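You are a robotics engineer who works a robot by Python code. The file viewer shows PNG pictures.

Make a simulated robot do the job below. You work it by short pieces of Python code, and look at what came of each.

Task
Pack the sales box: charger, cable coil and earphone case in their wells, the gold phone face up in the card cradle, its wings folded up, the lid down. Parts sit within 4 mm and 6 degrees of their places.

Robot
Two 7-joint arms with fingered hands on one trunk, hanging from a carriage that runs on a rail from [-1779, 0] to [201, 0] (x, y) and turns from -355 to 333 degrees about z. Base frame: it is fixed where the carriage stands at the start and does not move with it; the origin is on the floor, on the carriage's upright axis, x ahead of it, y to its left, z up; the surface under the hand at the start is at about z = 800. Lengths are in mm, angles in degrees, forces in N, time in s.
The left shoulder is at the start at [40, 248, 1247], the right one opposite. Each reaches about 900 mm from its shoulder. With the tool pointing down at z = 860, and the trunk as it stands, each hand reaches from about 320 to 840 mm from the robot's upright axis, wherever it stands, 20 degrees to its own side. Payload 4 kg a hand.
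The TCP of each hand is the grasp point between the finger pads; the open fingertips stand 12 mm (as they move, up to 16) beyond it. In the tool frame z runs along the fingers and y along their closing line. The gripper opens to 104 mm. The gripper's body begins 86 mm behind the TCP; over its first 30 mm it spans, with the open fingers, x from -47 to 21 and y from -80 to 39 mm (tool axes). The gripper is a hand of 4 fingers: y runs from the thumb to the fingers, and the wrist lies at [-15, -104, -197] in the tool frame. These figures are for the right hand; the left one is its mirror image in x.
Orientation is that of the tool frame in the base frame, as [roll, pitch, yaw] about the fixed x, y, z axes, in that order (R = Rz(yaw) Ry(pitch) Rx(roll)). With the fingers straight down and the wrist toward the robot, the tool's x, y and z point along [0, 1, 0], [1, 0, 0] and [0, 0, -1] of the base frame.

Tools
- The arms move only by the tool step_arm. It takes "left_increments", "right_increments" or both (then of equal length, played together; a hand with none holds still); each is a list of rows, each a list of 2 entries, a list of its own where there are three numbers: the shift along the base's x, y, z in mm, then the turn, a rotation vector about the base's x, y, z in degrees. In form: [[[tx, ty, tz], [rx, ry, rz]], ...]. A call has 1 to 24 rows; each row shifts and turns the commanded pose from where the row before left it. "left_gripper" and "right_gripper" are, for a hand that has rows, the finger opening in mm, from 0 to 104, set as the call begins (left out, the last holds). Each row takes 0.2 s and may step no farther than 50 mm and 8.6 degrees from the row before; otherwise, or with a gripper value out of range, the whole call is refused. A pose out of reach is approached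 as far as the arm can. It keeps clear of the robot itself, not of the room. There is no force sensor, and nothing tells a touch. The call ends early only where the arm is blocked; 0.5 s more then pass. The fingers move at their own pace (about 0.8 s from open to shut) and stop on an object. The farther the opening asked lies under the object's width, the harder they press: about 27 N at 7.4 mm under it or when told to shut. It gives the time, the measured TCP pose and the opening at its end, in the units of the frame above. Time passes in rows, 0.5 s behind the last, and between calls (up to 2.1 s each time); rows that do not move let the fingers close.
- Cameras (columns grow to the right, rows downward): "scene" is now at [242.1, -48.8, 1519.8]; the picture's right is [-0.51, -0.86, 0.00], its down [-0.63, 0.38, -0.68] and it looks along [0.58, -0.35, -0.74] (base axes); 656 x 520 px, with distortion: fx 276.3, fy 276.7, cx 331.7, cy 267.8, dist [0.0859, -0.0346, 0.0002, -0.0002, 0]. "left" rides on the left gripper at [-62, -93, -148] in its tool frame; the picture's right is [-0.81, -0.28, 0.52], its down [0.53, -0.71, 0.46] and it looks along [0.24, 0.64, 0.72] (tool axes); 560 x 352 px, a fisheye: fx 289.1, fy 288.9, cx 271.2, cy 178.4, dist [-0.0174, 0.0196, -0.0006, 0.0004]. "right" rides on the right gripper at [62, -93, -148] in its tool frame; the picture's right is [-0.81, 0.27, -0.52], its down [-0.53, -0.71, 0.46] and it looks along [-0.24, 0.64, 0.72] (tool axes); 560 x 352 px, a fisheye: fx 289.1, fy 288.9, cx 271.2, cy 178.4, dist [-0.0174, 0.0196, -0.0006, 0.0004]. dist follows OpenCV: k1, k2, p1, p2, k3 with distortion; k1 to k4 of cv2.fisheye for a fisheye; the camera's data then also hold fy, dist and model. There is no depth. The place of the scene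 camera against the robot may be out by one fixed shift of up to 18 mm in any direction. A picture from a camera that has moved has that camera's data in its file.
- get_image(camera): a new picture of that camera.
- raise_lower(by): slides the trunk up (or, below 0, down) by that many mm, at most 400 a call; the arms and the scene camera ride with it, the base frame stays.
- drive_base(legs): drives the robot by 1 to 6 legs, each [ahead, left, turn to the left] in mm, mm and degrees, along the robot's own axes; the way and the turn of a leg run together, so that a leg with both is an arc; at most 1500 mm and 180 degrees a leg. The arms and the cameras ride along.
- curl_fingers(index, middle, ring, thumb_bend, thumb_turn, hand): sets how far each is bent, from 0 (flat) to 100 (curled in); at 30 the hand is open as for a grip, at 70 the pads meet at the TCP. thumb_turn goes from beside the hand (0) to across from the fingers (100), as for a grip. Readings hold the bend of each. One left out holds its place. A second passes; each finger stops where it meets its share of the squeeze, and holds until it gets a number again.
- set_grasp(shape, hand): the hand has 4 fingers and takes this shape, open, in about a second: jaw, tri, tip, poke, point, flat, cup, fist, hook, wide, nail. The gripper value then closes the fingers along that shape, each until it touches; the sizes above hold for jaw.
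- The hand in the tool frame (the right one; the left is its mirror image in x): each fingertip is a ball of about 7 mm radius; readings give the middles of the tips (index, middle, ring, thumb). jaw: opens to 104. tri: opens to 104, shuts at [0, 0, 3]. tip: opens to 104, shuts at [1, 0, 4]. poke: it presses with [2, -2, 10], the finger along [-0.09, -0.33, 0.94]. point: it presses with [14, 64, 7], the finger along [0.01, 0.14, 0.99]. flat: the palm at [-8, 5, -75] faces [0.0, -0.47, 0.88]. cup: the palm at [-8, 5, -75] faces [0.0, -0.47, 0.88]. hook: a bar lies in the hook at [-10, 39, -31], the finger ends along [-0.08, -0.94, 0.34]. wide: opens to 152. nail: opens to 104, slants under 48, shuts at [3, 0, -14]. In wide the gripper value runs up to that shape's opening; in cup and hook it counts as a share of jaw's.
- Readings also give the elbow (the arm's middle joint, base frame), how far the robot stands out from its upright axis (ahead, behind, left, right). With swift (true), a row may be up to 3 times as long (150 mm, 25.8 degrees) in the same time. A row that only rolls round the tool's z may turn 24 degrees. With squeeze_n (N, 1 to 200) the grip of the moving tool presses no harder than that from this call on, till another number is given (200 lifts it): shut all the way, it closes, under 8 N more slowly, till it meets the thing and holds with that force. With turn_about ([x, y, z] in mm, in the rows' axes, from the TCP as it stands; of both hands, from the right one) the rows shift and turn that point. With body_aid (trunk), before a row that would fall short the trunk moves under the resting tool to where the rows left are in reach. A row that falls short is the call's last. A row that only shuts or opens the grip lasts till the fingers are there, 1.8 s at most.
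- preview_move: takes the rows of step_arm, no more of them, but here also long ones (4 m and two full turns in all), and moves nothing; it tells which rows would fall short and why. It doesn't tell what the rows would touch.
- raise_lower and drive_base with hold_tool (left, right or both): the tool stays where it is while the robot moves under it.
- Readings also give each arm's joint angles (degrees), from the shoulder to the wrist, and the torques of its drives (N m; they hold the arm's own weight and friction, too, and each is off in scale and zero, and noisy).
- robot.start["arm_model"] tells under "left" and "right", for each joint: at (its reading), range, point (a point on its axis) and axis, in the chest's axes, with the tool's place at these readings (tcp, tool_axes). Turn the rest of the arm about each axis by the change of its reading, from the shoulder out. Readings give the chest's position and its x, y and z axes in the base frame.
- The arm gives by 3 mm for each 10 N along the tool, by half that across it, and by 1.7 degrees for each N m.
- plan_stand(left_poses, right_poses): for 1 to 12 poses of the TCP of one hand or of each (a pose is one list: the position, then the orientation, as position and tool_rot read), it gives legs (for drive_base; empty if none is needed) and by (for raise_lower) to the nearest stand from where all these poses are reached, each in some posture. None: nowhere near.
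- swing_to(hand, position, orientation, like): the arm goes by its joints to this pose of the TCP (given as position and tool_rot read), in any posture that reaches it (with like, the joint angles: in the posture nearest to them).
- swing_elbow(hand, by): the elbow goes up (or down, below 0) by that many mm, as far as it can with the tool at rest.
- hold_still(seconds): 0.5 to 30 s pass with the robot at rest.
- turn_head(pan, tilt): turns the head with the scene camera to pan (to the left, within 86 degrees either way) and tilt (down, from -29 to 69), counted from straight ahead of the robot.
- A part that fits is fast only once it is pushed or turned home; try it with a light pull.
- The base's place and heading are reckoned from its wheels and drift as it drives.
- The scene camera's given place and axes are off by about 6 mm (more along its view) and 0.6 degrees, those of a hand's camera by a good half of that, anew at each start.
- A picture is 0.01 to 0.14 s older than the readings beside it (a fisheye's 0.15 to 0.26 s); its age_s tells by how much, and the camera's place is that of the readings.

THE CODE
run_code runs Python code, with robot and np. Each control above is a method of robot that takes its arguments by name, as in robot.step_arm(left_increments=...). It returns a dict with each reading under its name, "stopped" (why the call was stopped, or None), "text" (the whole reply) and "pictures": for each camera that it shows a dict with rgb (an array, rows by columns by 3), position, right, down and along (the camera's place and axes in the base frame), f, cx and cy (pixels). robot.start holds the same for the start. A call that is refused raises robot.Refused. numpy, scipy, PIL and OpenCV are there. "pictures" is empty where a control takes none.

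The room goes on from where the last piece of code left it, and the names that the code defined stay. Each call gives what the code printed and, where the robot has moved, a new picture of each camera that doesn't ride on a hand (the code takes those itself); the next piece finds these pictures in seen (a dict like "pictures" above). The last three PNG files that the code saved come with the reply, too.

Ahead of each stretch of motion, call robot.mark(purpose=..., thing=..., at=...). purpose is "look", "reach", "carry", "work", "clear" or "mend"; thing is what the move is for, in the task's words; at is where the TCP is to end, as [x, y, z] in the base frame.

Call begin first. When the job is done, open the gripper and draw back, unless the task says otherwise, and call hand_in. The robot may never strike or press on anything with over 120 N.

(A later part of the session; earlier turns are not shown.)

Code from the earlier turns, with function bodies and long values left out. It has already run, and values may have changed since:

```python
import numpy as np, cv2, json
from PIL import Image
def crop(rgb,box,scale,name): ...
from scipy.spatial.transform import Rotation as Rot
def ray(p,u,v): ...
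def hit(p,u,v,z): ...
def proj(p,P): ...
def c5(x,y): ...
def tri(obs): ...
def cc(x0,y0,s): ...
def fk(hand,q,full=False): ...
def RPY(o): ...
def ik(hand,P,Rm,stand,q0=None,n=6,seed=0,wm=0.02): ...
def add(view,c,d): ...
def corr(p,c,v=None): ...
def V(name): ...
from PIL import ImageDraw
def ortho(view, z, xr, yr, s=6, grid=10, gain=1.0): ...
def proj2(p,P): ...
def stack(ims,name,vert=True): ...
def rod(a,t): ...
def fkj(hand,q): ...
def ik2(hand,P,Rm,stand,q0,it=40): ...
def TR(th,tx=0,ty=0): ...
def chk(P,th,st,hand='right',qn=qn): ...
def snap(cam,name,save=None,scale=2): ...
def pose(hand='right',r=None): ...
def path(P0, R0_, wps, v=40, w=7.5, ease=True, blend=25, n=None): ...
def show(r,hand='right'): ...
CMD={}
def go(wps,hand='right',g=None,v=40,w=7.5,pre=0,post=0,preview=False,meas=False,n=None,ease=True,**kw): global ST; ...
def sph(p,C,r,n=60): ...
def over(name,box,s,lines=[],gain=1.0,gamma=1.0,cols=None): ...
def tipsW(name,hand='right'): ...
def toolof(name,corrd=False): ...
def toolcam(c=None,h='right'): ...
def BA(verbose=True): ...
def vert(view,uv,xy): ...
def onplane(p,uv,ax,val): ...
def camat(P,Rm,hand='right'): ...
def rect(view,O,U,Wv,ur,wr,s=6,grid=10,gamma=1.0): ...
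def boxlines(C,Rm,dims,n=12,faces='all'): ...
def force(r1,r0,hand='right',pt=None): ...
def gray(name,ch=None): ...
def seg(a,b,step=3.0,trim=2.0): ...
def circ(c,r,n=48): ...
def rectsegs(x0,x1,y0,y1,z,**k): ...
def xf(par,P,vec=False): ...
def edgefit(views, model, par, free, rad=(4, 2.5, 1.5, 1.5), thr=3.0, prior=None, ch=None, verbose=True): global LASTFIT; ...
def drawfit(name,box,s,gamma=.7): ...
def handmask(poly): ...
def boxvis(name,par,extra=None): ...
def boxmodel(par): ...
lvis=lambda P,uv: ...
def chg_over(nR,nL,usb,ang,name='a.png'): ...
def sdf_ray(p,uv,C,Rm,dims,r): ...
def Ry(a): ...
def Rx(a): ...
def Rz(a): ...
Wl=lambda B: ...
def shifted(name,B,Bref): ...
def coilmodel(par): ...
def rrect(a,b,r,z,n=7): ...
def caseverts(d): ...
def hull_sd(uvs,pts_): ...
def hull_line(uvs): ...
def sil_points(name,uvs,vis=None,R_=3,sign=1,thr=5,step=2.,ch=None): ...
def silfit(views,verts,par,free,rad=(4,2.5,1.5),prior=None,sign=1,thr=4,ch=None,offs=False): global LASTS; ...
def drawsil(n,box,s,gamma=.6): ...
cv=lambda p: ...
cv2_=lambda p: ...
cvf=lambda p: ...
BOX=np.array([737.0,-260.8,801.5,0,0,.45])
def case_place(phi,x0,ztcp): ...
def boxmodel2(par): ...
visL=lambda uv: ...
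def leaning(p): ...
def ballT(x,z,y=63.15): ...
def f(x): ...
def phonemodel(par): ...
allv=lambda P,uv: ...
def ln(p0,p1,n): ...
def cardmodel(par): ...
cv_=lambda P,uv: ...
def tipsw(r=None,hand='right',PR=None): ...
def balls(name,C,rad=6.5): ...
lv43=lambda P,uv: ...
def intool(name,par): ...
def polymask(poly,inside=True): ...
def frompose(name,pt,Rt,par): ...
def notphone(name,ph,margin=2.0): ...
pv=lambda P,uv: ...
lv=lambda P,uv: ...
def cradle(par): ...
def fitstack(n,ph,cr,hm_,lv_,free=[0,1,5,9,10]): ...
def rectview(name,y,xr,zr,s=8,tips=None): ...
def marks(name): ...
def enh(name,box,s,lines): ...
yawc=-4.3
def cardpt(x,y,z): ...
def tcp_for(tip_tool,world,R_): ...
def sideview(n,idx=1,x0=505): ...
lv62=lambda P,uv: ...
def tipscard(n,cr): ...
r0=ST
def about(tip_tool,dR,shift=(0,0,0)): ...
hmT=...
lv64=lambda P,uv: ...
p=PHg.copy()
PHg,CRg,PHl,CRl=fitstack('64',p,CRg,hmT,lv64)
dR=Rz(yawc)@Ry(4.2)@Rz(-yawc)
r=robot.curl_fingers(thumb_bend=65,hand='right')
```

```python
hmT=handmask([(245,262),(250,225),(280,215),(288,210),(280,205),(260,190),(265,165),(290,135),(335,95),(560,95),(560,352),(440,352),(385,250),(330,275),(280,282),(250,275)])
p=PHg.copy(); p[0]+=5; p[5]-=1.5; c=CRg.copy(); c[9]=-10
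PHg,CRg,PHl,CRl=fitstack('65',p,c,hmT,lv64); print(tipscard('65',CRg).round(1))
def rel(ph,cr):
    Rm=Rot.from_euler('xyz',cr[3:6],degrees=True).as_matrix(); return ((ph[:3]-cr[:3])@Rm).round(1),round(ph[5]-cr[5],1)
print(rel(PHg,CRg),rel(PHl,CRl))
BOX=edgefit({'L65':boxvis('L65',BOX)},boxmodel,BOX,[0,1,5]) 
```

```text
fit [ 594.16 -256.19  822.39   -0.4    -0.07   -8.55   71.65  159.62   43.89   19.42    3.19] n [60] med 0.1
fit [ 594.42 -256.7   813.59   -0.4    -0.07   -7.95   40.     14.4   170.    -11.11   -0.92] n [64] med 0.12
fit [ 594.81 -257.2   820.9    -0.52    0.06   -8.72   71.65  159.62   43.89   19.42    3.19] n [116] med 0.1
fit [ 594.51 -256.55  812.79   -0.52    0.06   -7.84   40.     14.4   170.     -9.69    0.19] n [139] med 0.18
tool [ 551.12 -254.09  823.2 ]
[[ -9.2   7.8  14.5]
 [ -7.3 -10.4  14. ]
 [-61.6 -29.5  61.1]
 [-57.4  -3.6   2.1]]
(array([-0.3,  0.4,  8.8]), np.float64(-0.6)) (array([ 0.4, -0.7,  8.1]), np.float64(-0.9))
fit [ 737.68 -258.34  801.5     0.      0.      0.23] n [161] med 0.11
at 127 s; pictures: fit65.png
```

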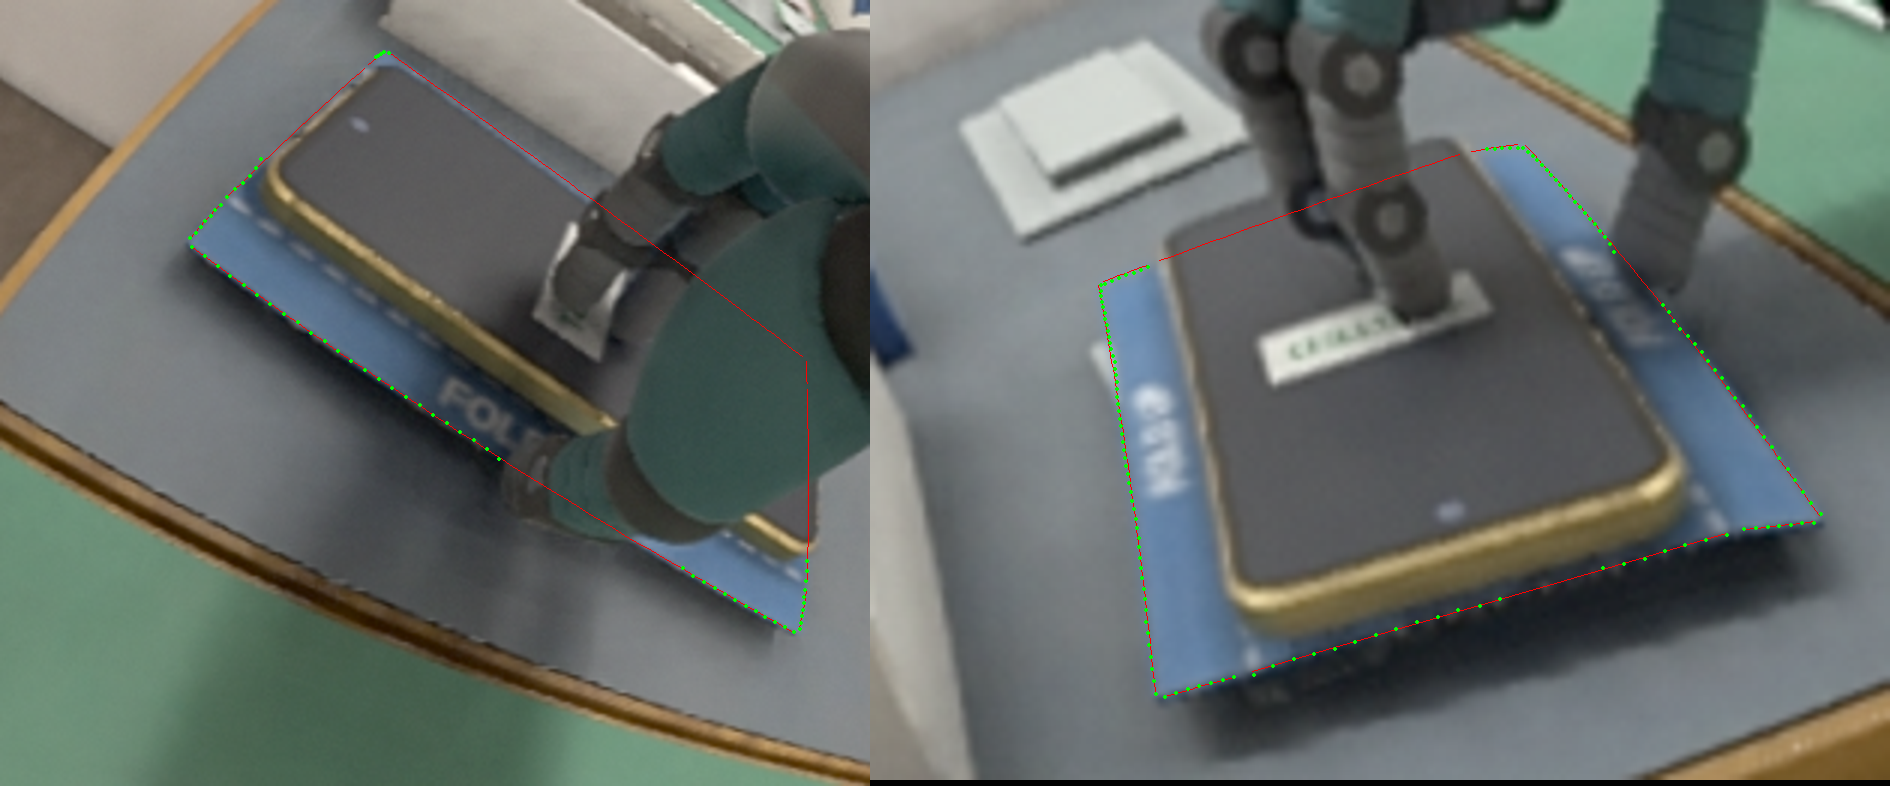

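```python
robot.mark(purpose='reach',thing='far wing of the card cradle',at=[609,-224,825])
yawc=-7.9; Cc0=np.array([594.6,-256.2,813.6])
Rt=Rz(yawc)@Ry(12.7)@TR(0)
PF=tcp_for((-10,55,4.6),cardpt(64,29,-4.5),Rt); print(PF)
P0,R0c=CMD['right']
P1=P0+[14,8,16]; R1=Rz(-6)@Ry(-5)@TR(0)
go([(P0+[0,0,7],R0c),(P1,R1),(PF+[0,0,16],Rt),(PF+[0,0,4],Rt)],preview=True)
r=go([(P0+[0,0,7],R0c),(P1,R1)],v=12,w=6)
r=robot.curl_fingers(index=27,middle=33,thumb_bend=56,hand='right'); ST=r; show(r)
ft=np.array(r['right_fingertips'])
PF=tcp_for(ft[1],cardpt(64,29,-4.5),Rt); print(PF)
r=go([(PF+[0,0,17],Rt),(PF+[0,0,4.5],Rt)],v=18,w=6,post=2)
snap('left','L66'); snap('right','R66')
T=tipsw(); print(T.round(1))
stack([over('R66',(60,80,400,352),3,gamma=.6),over('L66',(370,10,560,150),5,gamma=.6)],'f66.png',False); sideview('66',1,550)
```

```text
[ 611.21 -219.13  825.68]
6 every row is in reach
right fingertips at the last pose, as now bent (base frame): [[644.0, -215.0, 819.0], [646.0, -234.0, 818.0], [613.0, -245.0, 885.0], [595.0, -216.0, 830.0]]
t 128.2 stopped None P [565.2, -245.7, 837.1] R [175.0, 0.3, 84.1] open 27.9 
 tips [[9.2, 33.9, 3.7], [-9.1, 35.3, 4.2], [-24.7, -6.9, -54.8], [2.9, -8.3, 2.8]] bend [49.0, 49.0, 95.0, 69.0, 100.0] 
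 q [-25.8, 38.0, -18.0, 130.1, -7.4, -60.4, 49.2] tq [1.69, 5.29, 3.43, 7.75, -0.37, 0.51, -0.02] elbow [151.3, -440.3, 1050.5] chest [198.7, -0.5, 1296.6]
t 129.4 stopped None P [565.1, -245.8, 836.9] R [175.0, 0.3, 84.1] open 68.2 
 tips [[6.1, 56.0, 2.8], [-11.7, 55.1, 4.1], [-24.7, -6.9, -54.8], [1.4, -26.2, 4.3]] bend [31.0, 33.0, 95.0, 47.0, 100.0] 
 q [-25.8, 38.1, -18.0, 130.1, -7.5, -60.3, 49.2] tq [1.68, 4.7, 3.59, 7.99, -0.42, 0.54, 0.03] elbow [146.7, -439.7, 1049.6] chest [198.7, -0.5, 1296.6]
[ 611.24 -217.42  825.21]
t 131.1 stopped None P [610.2, -218.6, 830.1] R [-167.2, 0.1, 82.3] open 73.0 
 tips [[5.8, 62.7, 2.5], [-11.7, 55.1, 4.1], [-24.7, -6.9, -54.8], [1.4, -26.2, 4.3]] bend [28.0, 33.0, 95.0, 47.0, 100.0] 
 q [-3.4, 30.1, -23.0, 117.7, 10.8, -81.8, 39.8] tq [5.85, 4.29, 4.26, 8.06, -0.34, 0.55, 0.05] elbow [246.5, -399.3, 1009.3] chest [198.6, -0.5, 1296.7]
[[ 671.  -221.   813.8]
 [ 661.  -237.3  813.9]
 [ 612.3 -243.7  885.1]
 [ 584.1 -213.7  831.7]]
at 131 s; pictures: scene, f66.png, side66.png
```

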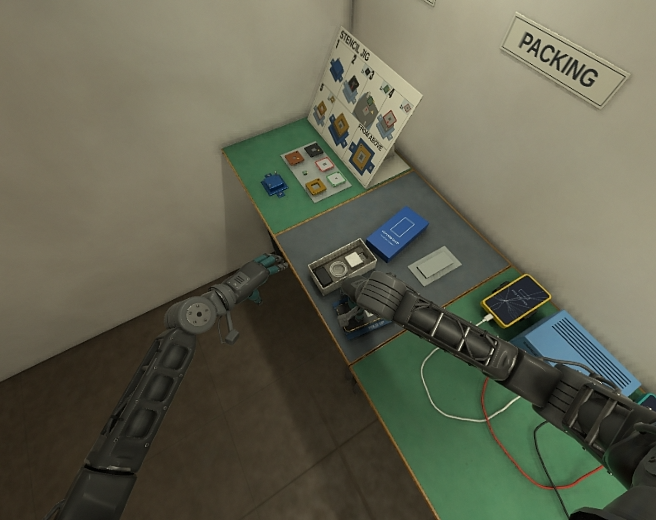

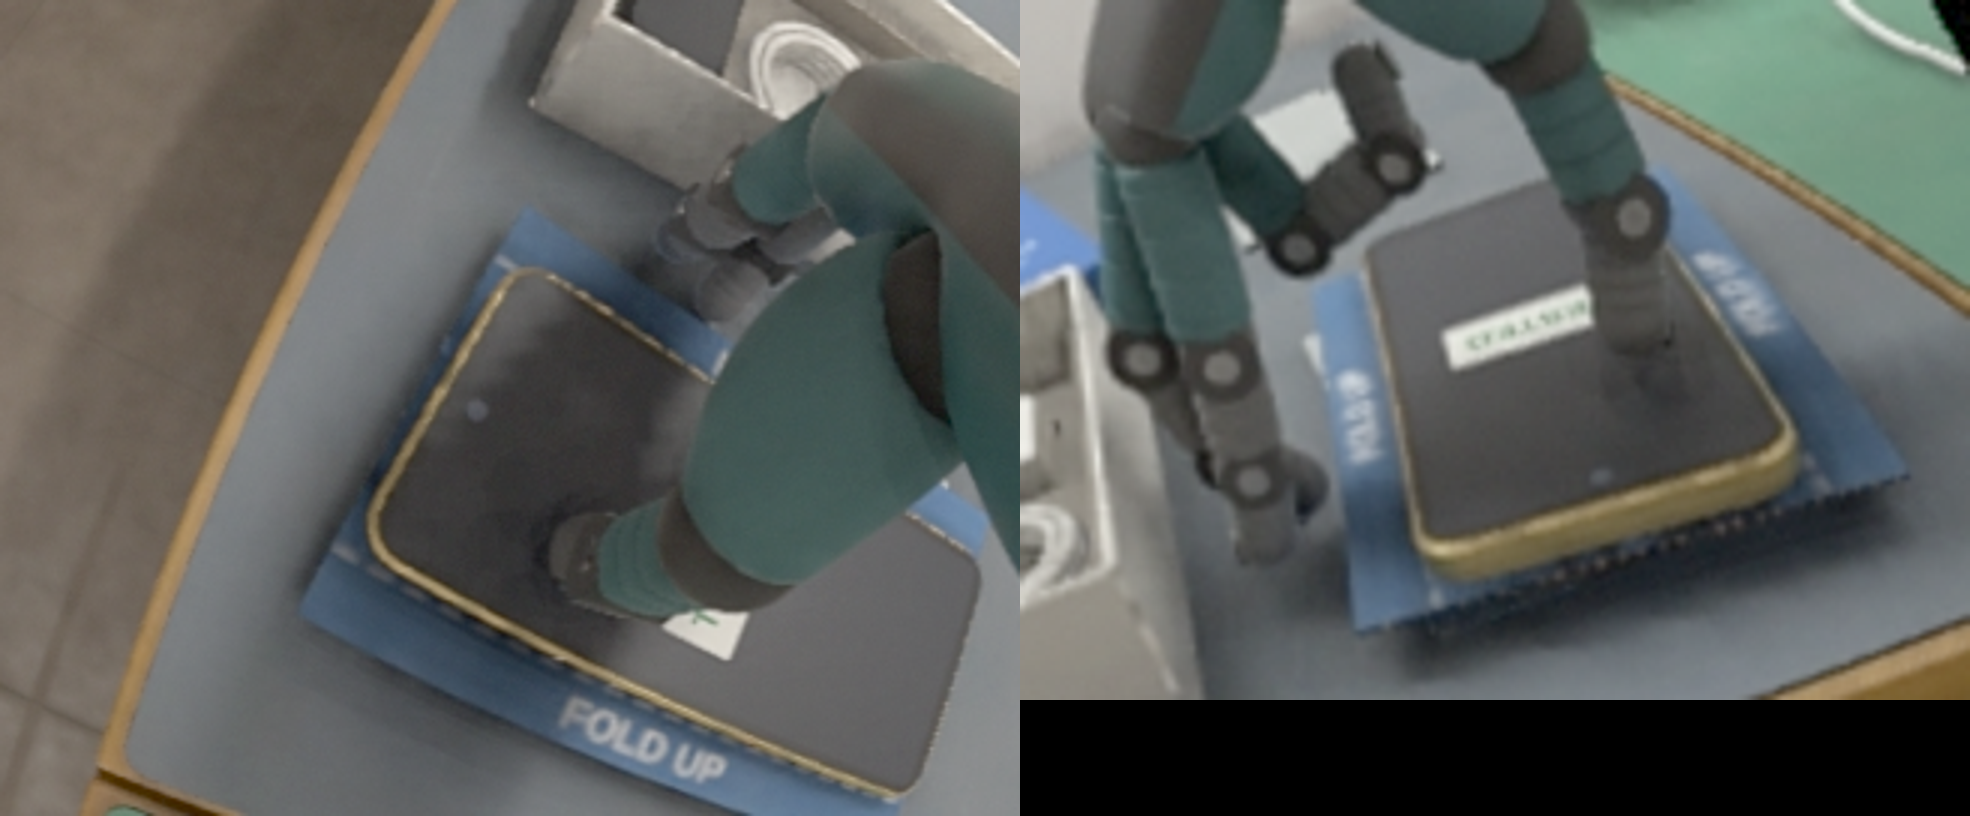

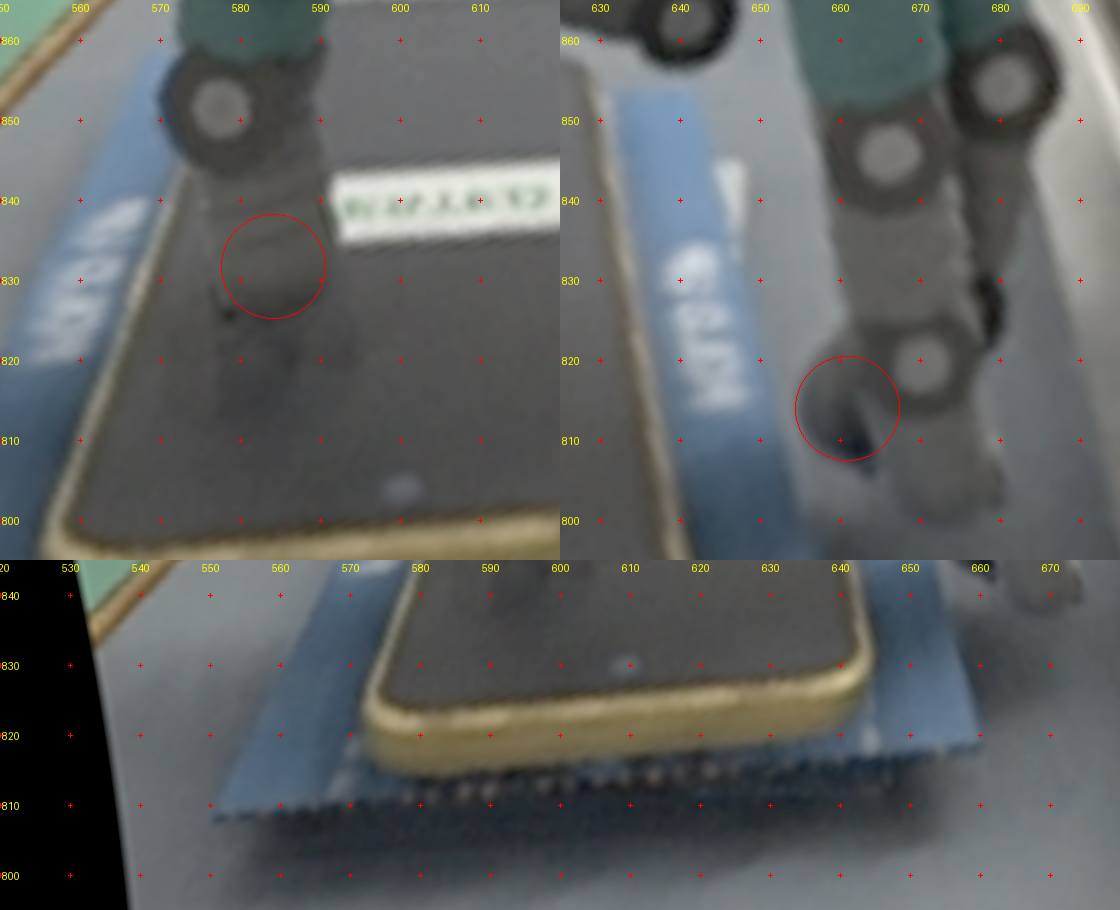

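```python
hmT=handmask([(238,275),(243,248),(285,240),(288,210),(298,195),(275,165),(280,140),(335,95),(560,95),(560,352),(440,352),(385,230),(330,285),(280,292),(250,288)])
lv66=lambda P,uv:~((uv[:,0]>475)&(uv[:,0]<505)&(uv[:,1]<85))&(uv[:,0]>428)&~((uv[:,0]<435)&(uv[:,1]>95)&(uv[:,1]<115))
c=CRg.copy(); c[9]=-2
PHg,CRg,PHl,CRl=fitstack('66',PHg,c,hmT,lv66); print(tipscard('66',CRg).round(1))
```

```text
fit [ 594.24 -255.44  822.15   -0.36    0.11   -8.51   71.65  159.62   43.89   19.42    3.19] n [94] med 0.1
fit [ 594.08 -255.96  813.35   -0.36    0.11   -7.83   40.     14.4   170.      1.77   -1.12] n [97] med 0.1
fit [ 595.17 -256.2   821.52   -0.42   -0.12   -8.75   71.65  159.62   43.89   19.42    3.19] n [103] med 0.09
fit [ 595.   -256.09  813.42   -0.42   -0.12   -7.97   40.     14.4   170.     -1.19   -3.31] n [112] med 0.15
tool [ 609.68 -217.5   829.31]
[[ 70.8  46.1  -0.1]
 [ 63.   28.6   0. ]
 [ 15.6  15.2  71.1]
 [-16.3  41.5  17.8]]
at 131 s; pictures: fit66.png
```

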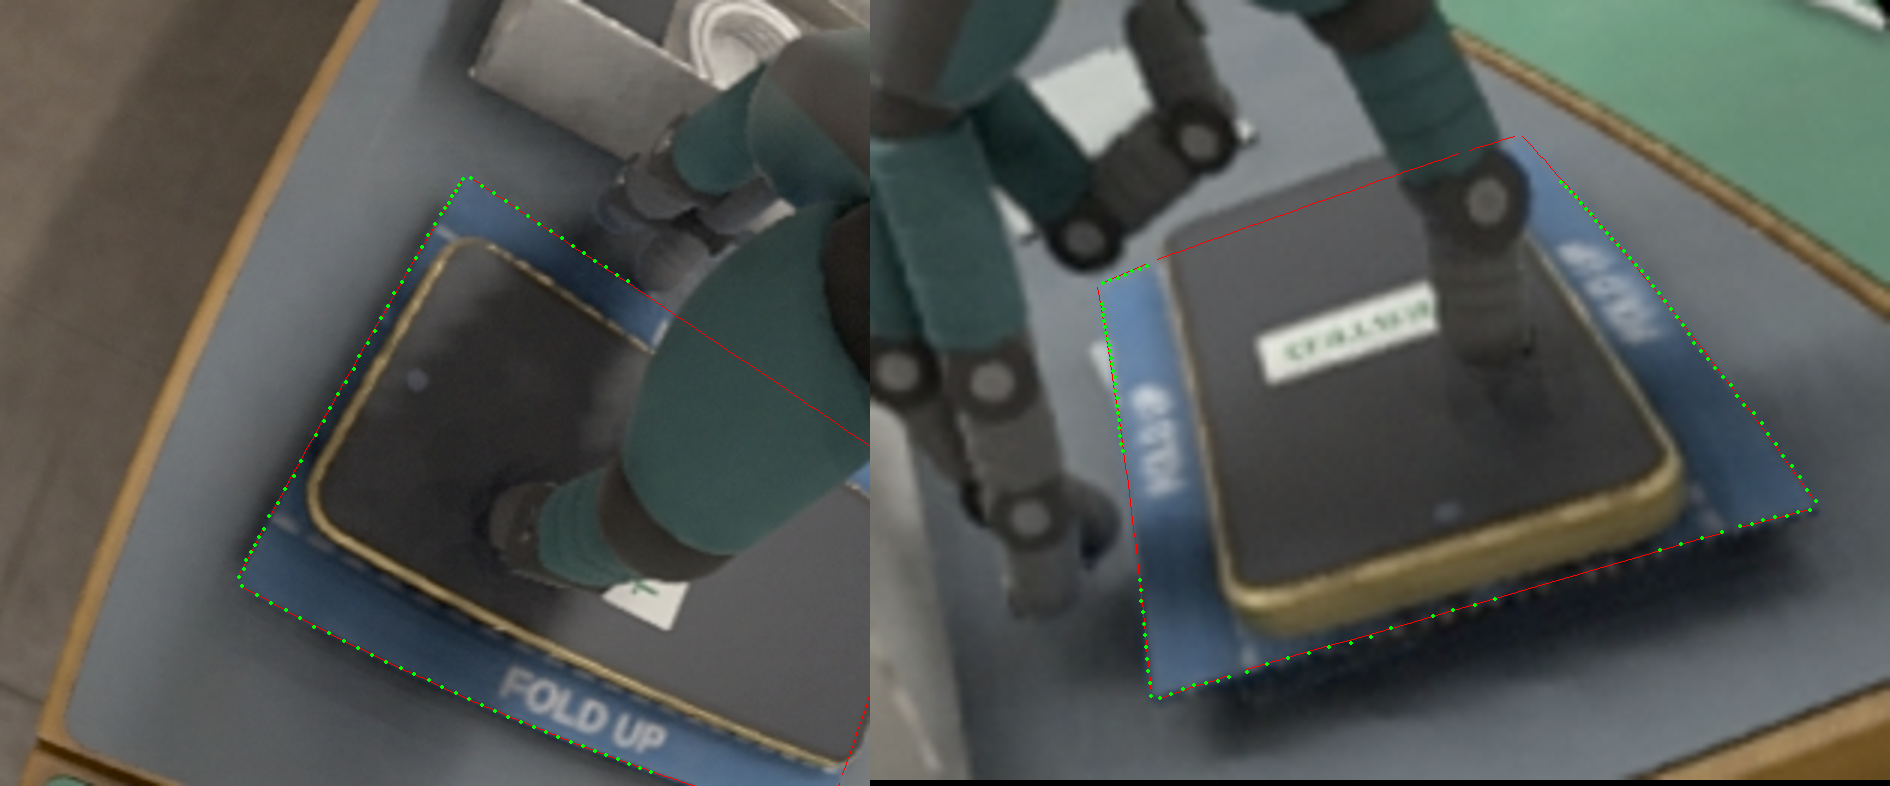

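```python
robot.mark(purpose='work',thing='far wing of the card cradle',at=[611,-217,823])
r0=ST
dR=Rz(yawc)@Ry(0.45)@Rz(-yawc)
r=go([about((1.4,-26.2,10),dR,(0,0,-6.0))],n=3,post=1); print(force(r,r0)[0])
snap('left','L67a'); snap('right','R67a'); sideview('67a',1,550)
r=robot.curl_fingers(middle=43,hand='right'); ST=r; show(r); print(force(r,r0)[0])
snap('left','L67'); snap('right','R67')
stack([over('R67',(60,80,400,352),3,gamma=.6),over('L67',(370,10,560,150),5,gamma=.6)],'f67.png',False); sideview('67',1,550)
```

```text
t 132.2 stopped None P [611.5, -218.4, 826.0] R [-166.7, -0.2, 82.2] open 73.5 
 tips [[5.8, 62.7, 2.5], [-11.7, 55.1, 4.1], [-24.7, -6.9, -54.8], [1.1, -27.0, 2.7]] bend [28.0, 33.0, 95.0, 52.0, 100.0] 
 q [-3.1, 29.7, -23.0, 116.6, 11.2, -81.4, 39.5] tq [4.96, 3.78, 3.18, 6.6, -0.17, 0.55, 0.02] elbow [251.4, -397.5, 1009.3] chest [198.7, -0.7, 1296.7]
[-0.82 -0.84  4.42]
t 133.5 stopped None P [611.6, -218.2, 825.9] R [-166.6, -0.2, 82.2] open 75.8 
 tips [[5.8, 62.7, 2.5], [-10.4, 44.1, 4.6], [-24.7, -6.9, -54.8], [0.6, -29.4, 3.4]] bend [28.0, 41.0, 95.0, 49.0, 99.0] 
 q [-3.1, 29.7, -23.0, 116.6, 11.3, -81.4, 39.5] tq [5.12, 3.46, 3.45, 6.51, -0.12, 0.16, -0.03] elbow [251.4, -397.5, 1009.3] chest [198.9, -0.6, 1296.7]
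[ 0.9  -0.09  3.24]
at 133 s; pictures: scene, side67a.png, f67.png, side67.png
```

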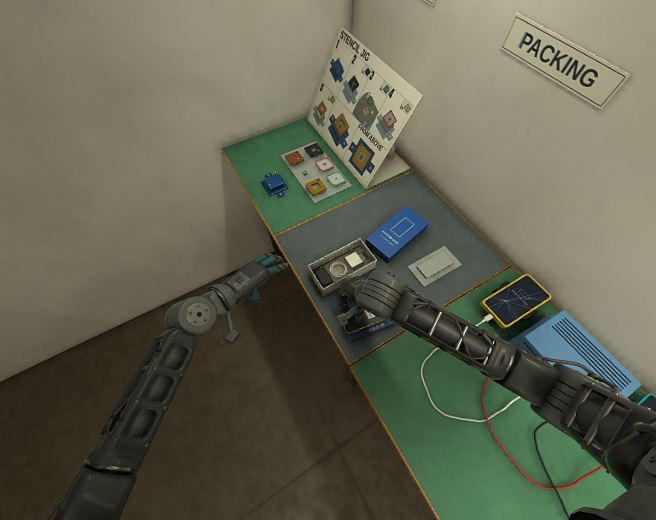

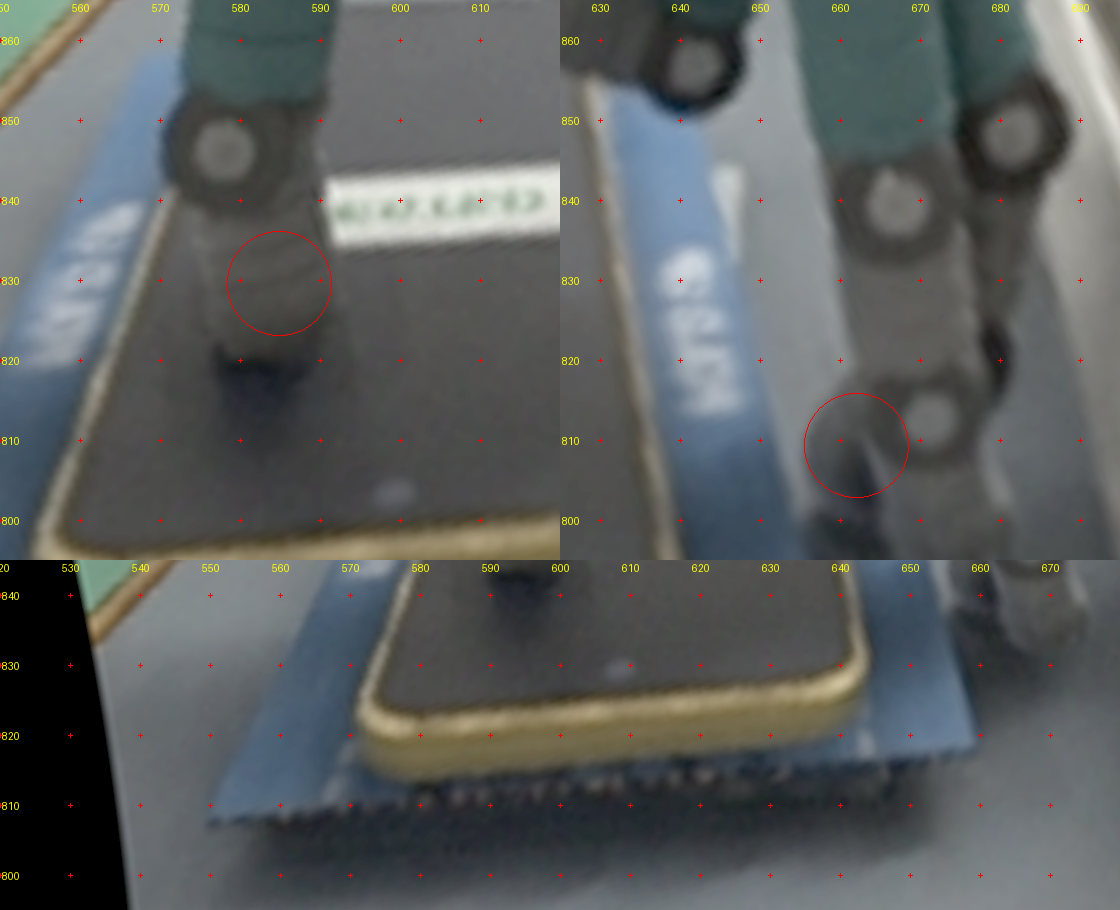

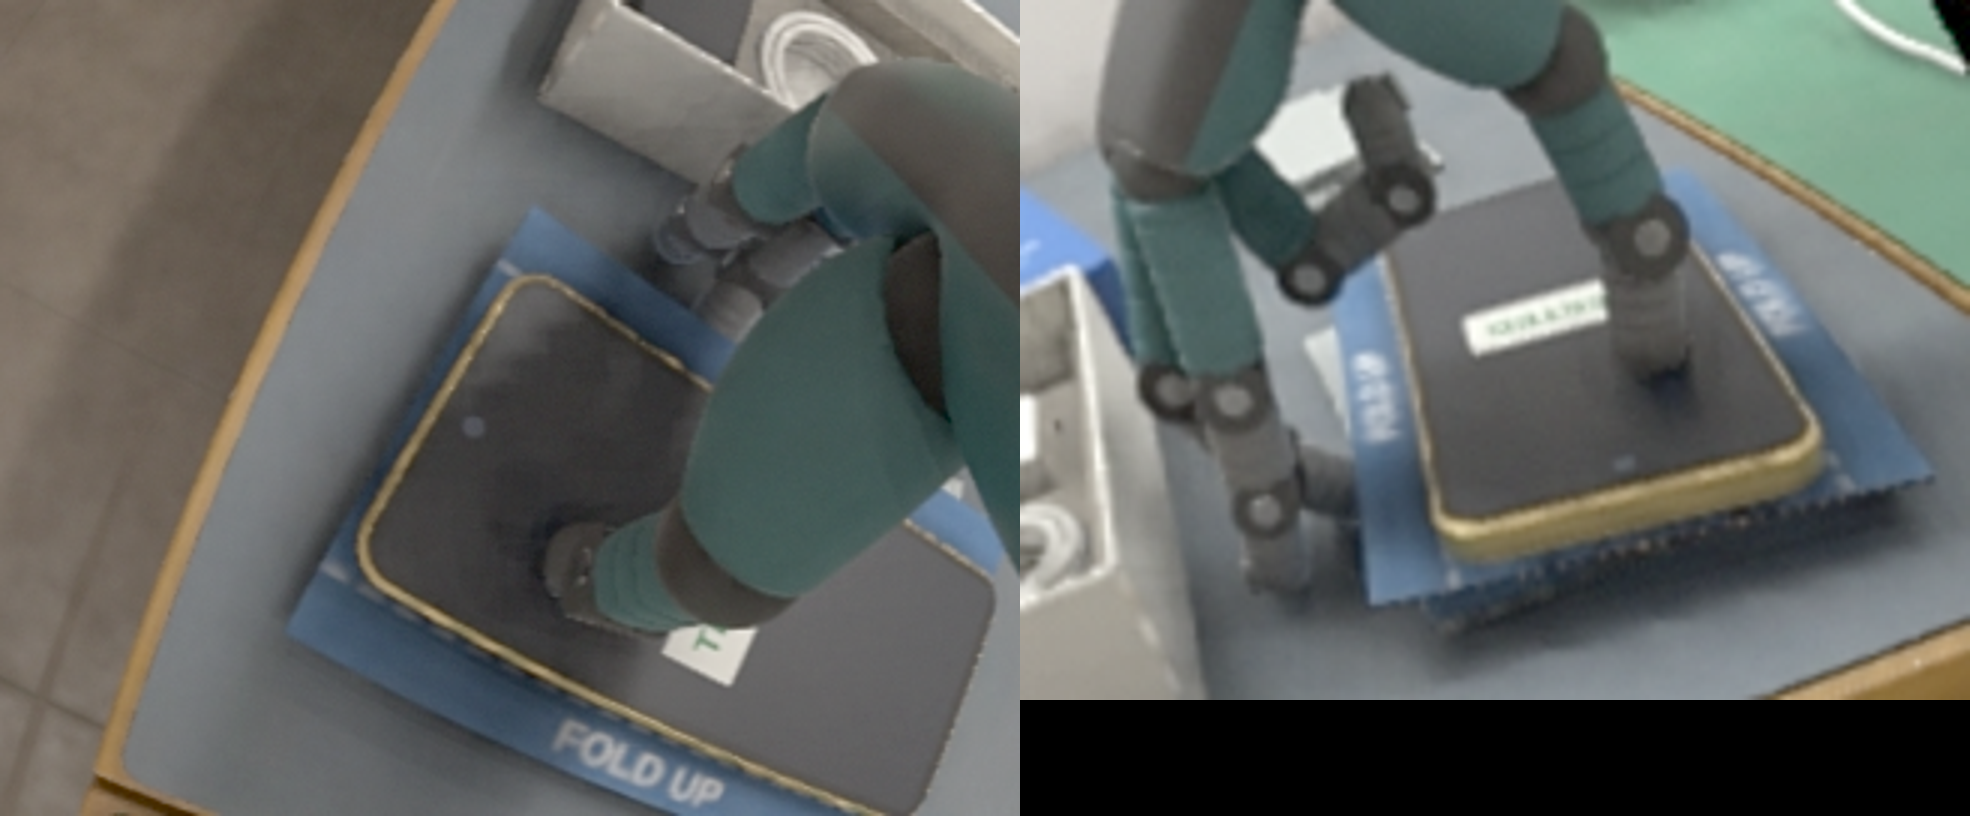

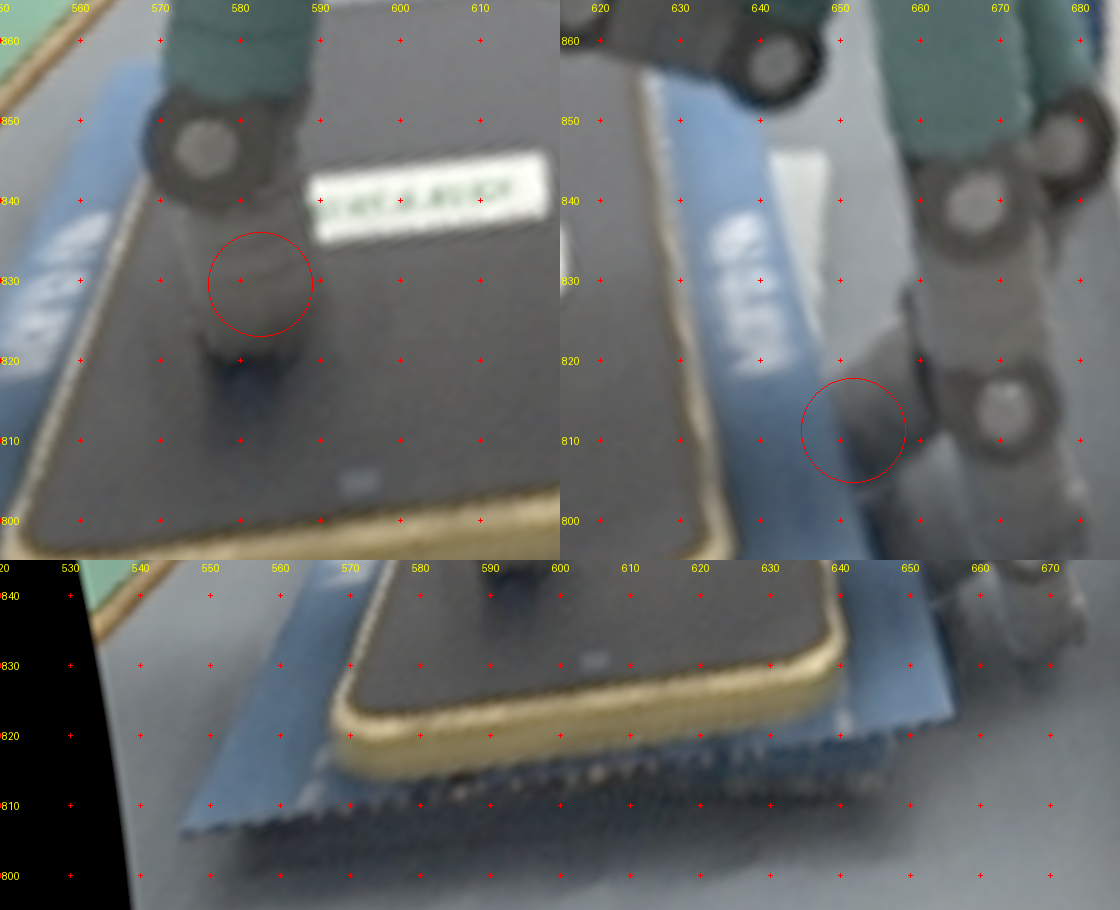

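```python
lv67=lambda P,uv:~((uv[:,0]>480)&(uv[:,0]<510)&(uv[:,1]<88))&(uv[:,0]>428)&~((uv[:,0]<450)&(uv[:,1]<72))&~((uv[:,0]<441)&(uv[:,1]>97)&(uv[:,1]<118))
p=PHg.copy(); p[0]-=3; p[2]+=1; p[4]=-3
PHg,CRg,PHl,CRl=fitstack('67',p,CRg,hmT,lv67); print(tipscard('67',CRg).round(1)); print(rel(PHg,CRg),rel(PHl,CRl))
def endview(n,cr,s=9):
    Rm=Rot.from_euler('xyz',cr[3:6],degrees=True).as_matrix(); O=cr[:3]+Rm@[0,85,0]; p=V('L'+n)
    U,W=np.meshgrid(np.arange(-70,70,1/s),np.arange(25,-20,-1/s)); P=O+U.reshape(-1,1)*Rm[:,0]+W.reshape(-1,1)*Rm[:,2]
    uv=proj2(p,P).astype(np.float32).reshape(*U.shape,2); im=cv2.remap(p['rgb'],uv[...,0],uv[...,1],cv2.INTER_CUBIC); im=Image.fromarray((255*(im/255.)**.55).astype(np.uint8)); d=ImageDraw.Draw(im)
    for x in(-54.4,-40,0,40,54.4): d.line([(x+70)*s,25*s-4,(x+70)*s,25*s+4],fill=(255,0,0)); d.line([(x+70)*s-4,25*s,(x+70)*s+4,25*s],fill=(255,0,0))
    return im
endview('67',CRl).save('end67.png')
```

```text
fit [ 590.97 -255.35  824.96    0.02   -1.82   -9.32   71.65  159.62   43.89   19.42    3.19] n [95] med 0.19
fit [ 591.29 -255.96  816.19    0.02   -1.82   -8.57   40.     14.4   170.     -0.4     2.31] n [89] med 0.11
fit [ 590.04 -255.21  822.21   -0.06   -2.53   -9.37   71.65  159.62   43.89   19.42    3.19] n [87] med 0.09
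fit [ 590.09 -255.07  814.14   -0.06   -2.53   -8.67   40.     14.4   170.     -2.11    1.63] n [96] med 0.11
tool [ 612.52 -218.47  825.56]
[[ 75.4  46.9 -10.1]
 [ 57.1  30.4  -7.2]
 [ 23.9  15.7  63.5]
 [-13.6  40.4  13.4]]
(array([-0.1,  0.6,  8.8]), np.float64(-0.7)) (array([ 0.3, -0.2,  8.1]), np.float64(-0.7))
at 133 s; pictures: fit67.png, end67.png
```

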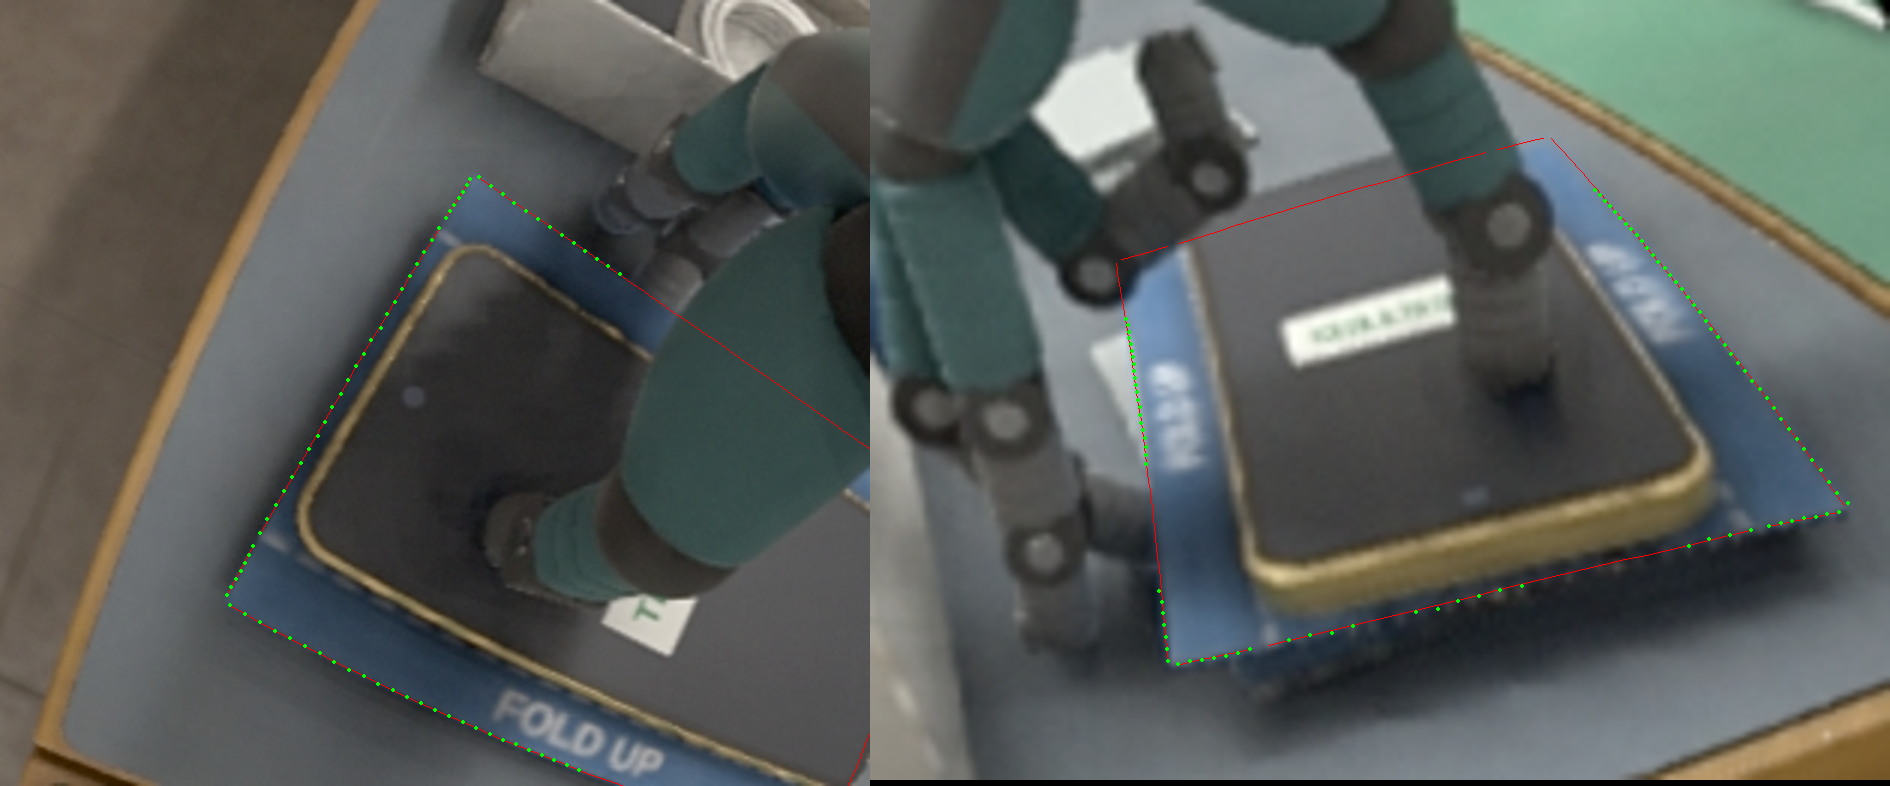

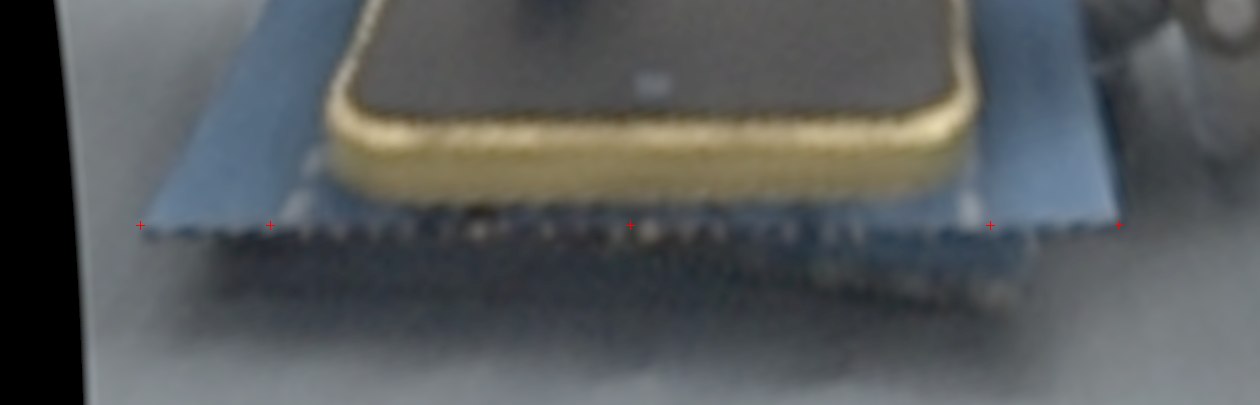

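```python
r=robot.curl_fingers(ring=78,hand='right'); ST=r; show(r); print(force(r,r0)[0])
snap('left','L68'); snap('right','R68')
print(tipscard('68',CRg).round(1))
T=tipsw()
stack([rectview('L68',T[2][1],(580,690),(800,885),8,[T[2]]),over('L68',(370,10,560,150),5,gamma=.6)],'f68.png',False)
```

```text
t 134.8 stopped None P [612.7, -218.0, 824.6] R [-166.7, -0.2, 82.2] open 76.4 
 tips [[5.8, 62.7, 2.5], [-10.1, 39.9, 4.0], [-24.7, -10.6, -37.0], [1.3, -31.0, 2.8]] bend [28.0, 44.0, 86.0, 49.0, 99.0] 
 q [-3.1, 29.7, -23.0, 116.5, 11.3, -81.3, 39.4] tq [4.39, 4.14, 2.98, 6.69, 0.06, 0.11, -0.02] elbow [251.4, -397.5, 1009.3] chest [199.1, -0.6, 1296.7]
[ 1.66 -0.43  3.26]
[[ 75.5  47.8 -11.1]
 [ 53.4  31.5  -6.5]
 [ 15.8  16.2  46.3]
 [-14.9  41.7  13.3]]
at 135 s; pictures: scene, f68.png
```

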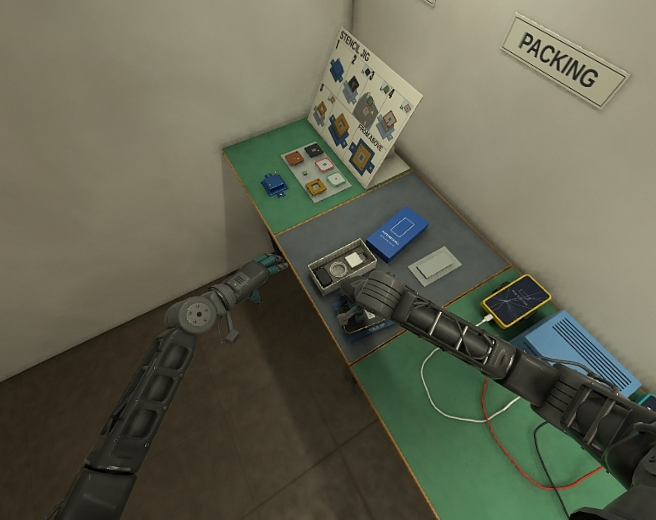

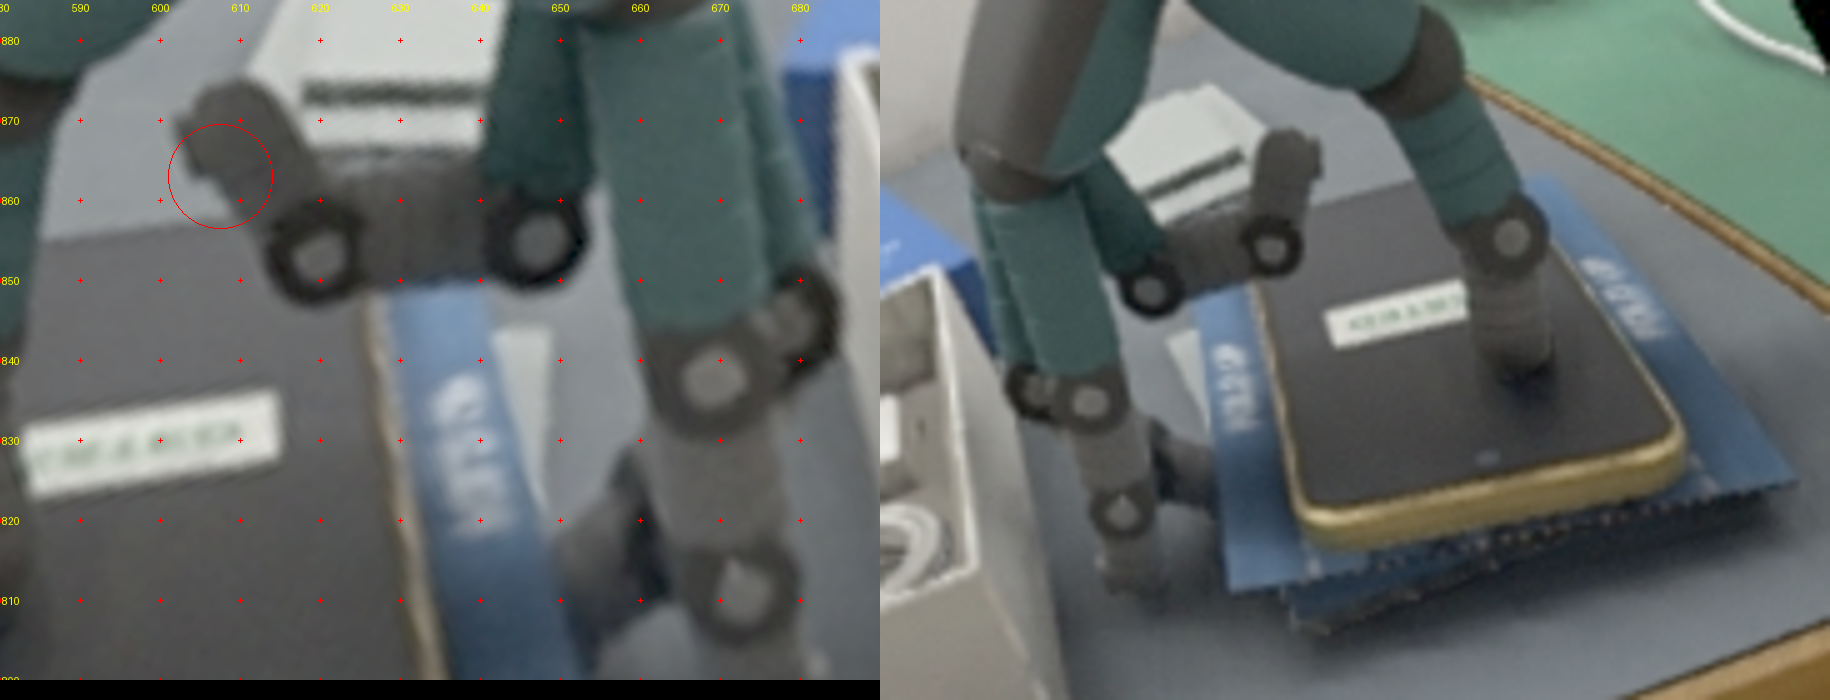

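```python
r=robot.hold_still(seconds=0.5); ST=r; show(r); print(force(r,r0)[0])
snap('left','L69'); snap('right','R69')
p=PHg.copy(); p[0]-=2; p[2]+=0.5; p[4]=-4
lv67=lambda P,uv:~((uv[:,0]>482)&(uv[:,0]<512)&(uv[:,1]<88))&(uv[:,0]>428)&~((uv[:,0]<462)&(uv[:,1]<80))&~((uv[:,0]<441)&(uv[:,1]>97)&(uv[:,1]<118))
PHg,CRg,PHl,CRl=fitstack('69',p,CRg,hmT,lv67); print(tipscard('69',CRg).round(1)); print(rel(PHg,CRg),rel(PHl,CRl))
T=tipsw()
stack([rectview('L69',T[2][1],(580,690),(800,885),8,[T[2]]),endview('69',CRl,7)],'f69.png',False)
```

```text
t 135.3 stopped None P [612.8, -218.0, 824.6] R [-166.7, -0.2, 82.2] open 77.3 
 tips [[5.8, 62.7, 2.5], [-10.1, 39.9, 4.0], [-25.6, -11.8, -30.0], [1.3, -31.0, 2.8]] bend [28.0, 44.0, 84.0, 49.0, 99.0] 
 q [-3.1, 29.7, -23.0, 116.5, 11.3, -81.3, 39.4] tq [4.42, 3.87, 3.01, 6.61, -0.02, 0.04, -0.01] elbow [251.4, -397.5, 1009.3] chest [199.4, -0.0, 1298.4]
[ 1.76 -0.2   3.24]
fit [ 589.79 -254.49  824.4     0.42   -3.79   -9.17   71.65  159.62   43.89   19.42    3.19] n [94] med 0.1
fit [ 590.28 -255.08  815.67    0.42   -3.79   -8.44   40.     14.4   170.     -4.12    3.58] n [88] med 0.11
fit [ 590.48 -256.62  823.62    0.28   -4.78   -9.22   71.65  159.62   43.89   19.42    3.19] n [68] med 0.09
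fit [ 590.66 -256.61  815.59    0.28   -4.78   -8.42   40.     14.4   170.     -3.92    1.57] n [77] med 0.1
tool [ 612.89 -217.81  824.58]
[[ 76.5  46.8 -13.5]
 [ 54.5  30.6  -8.1]
 [ 15.5  14.8  39.8]
 [-13.   41.1  14. ]]
(array([0. , 0.6, 8.7]), np.float64(-0.7)) (array([ 0.5, -0. ,  8. ]), np.float64(-0.8))
at 135 s; pictures: scene, fit69.png, f69.png
```

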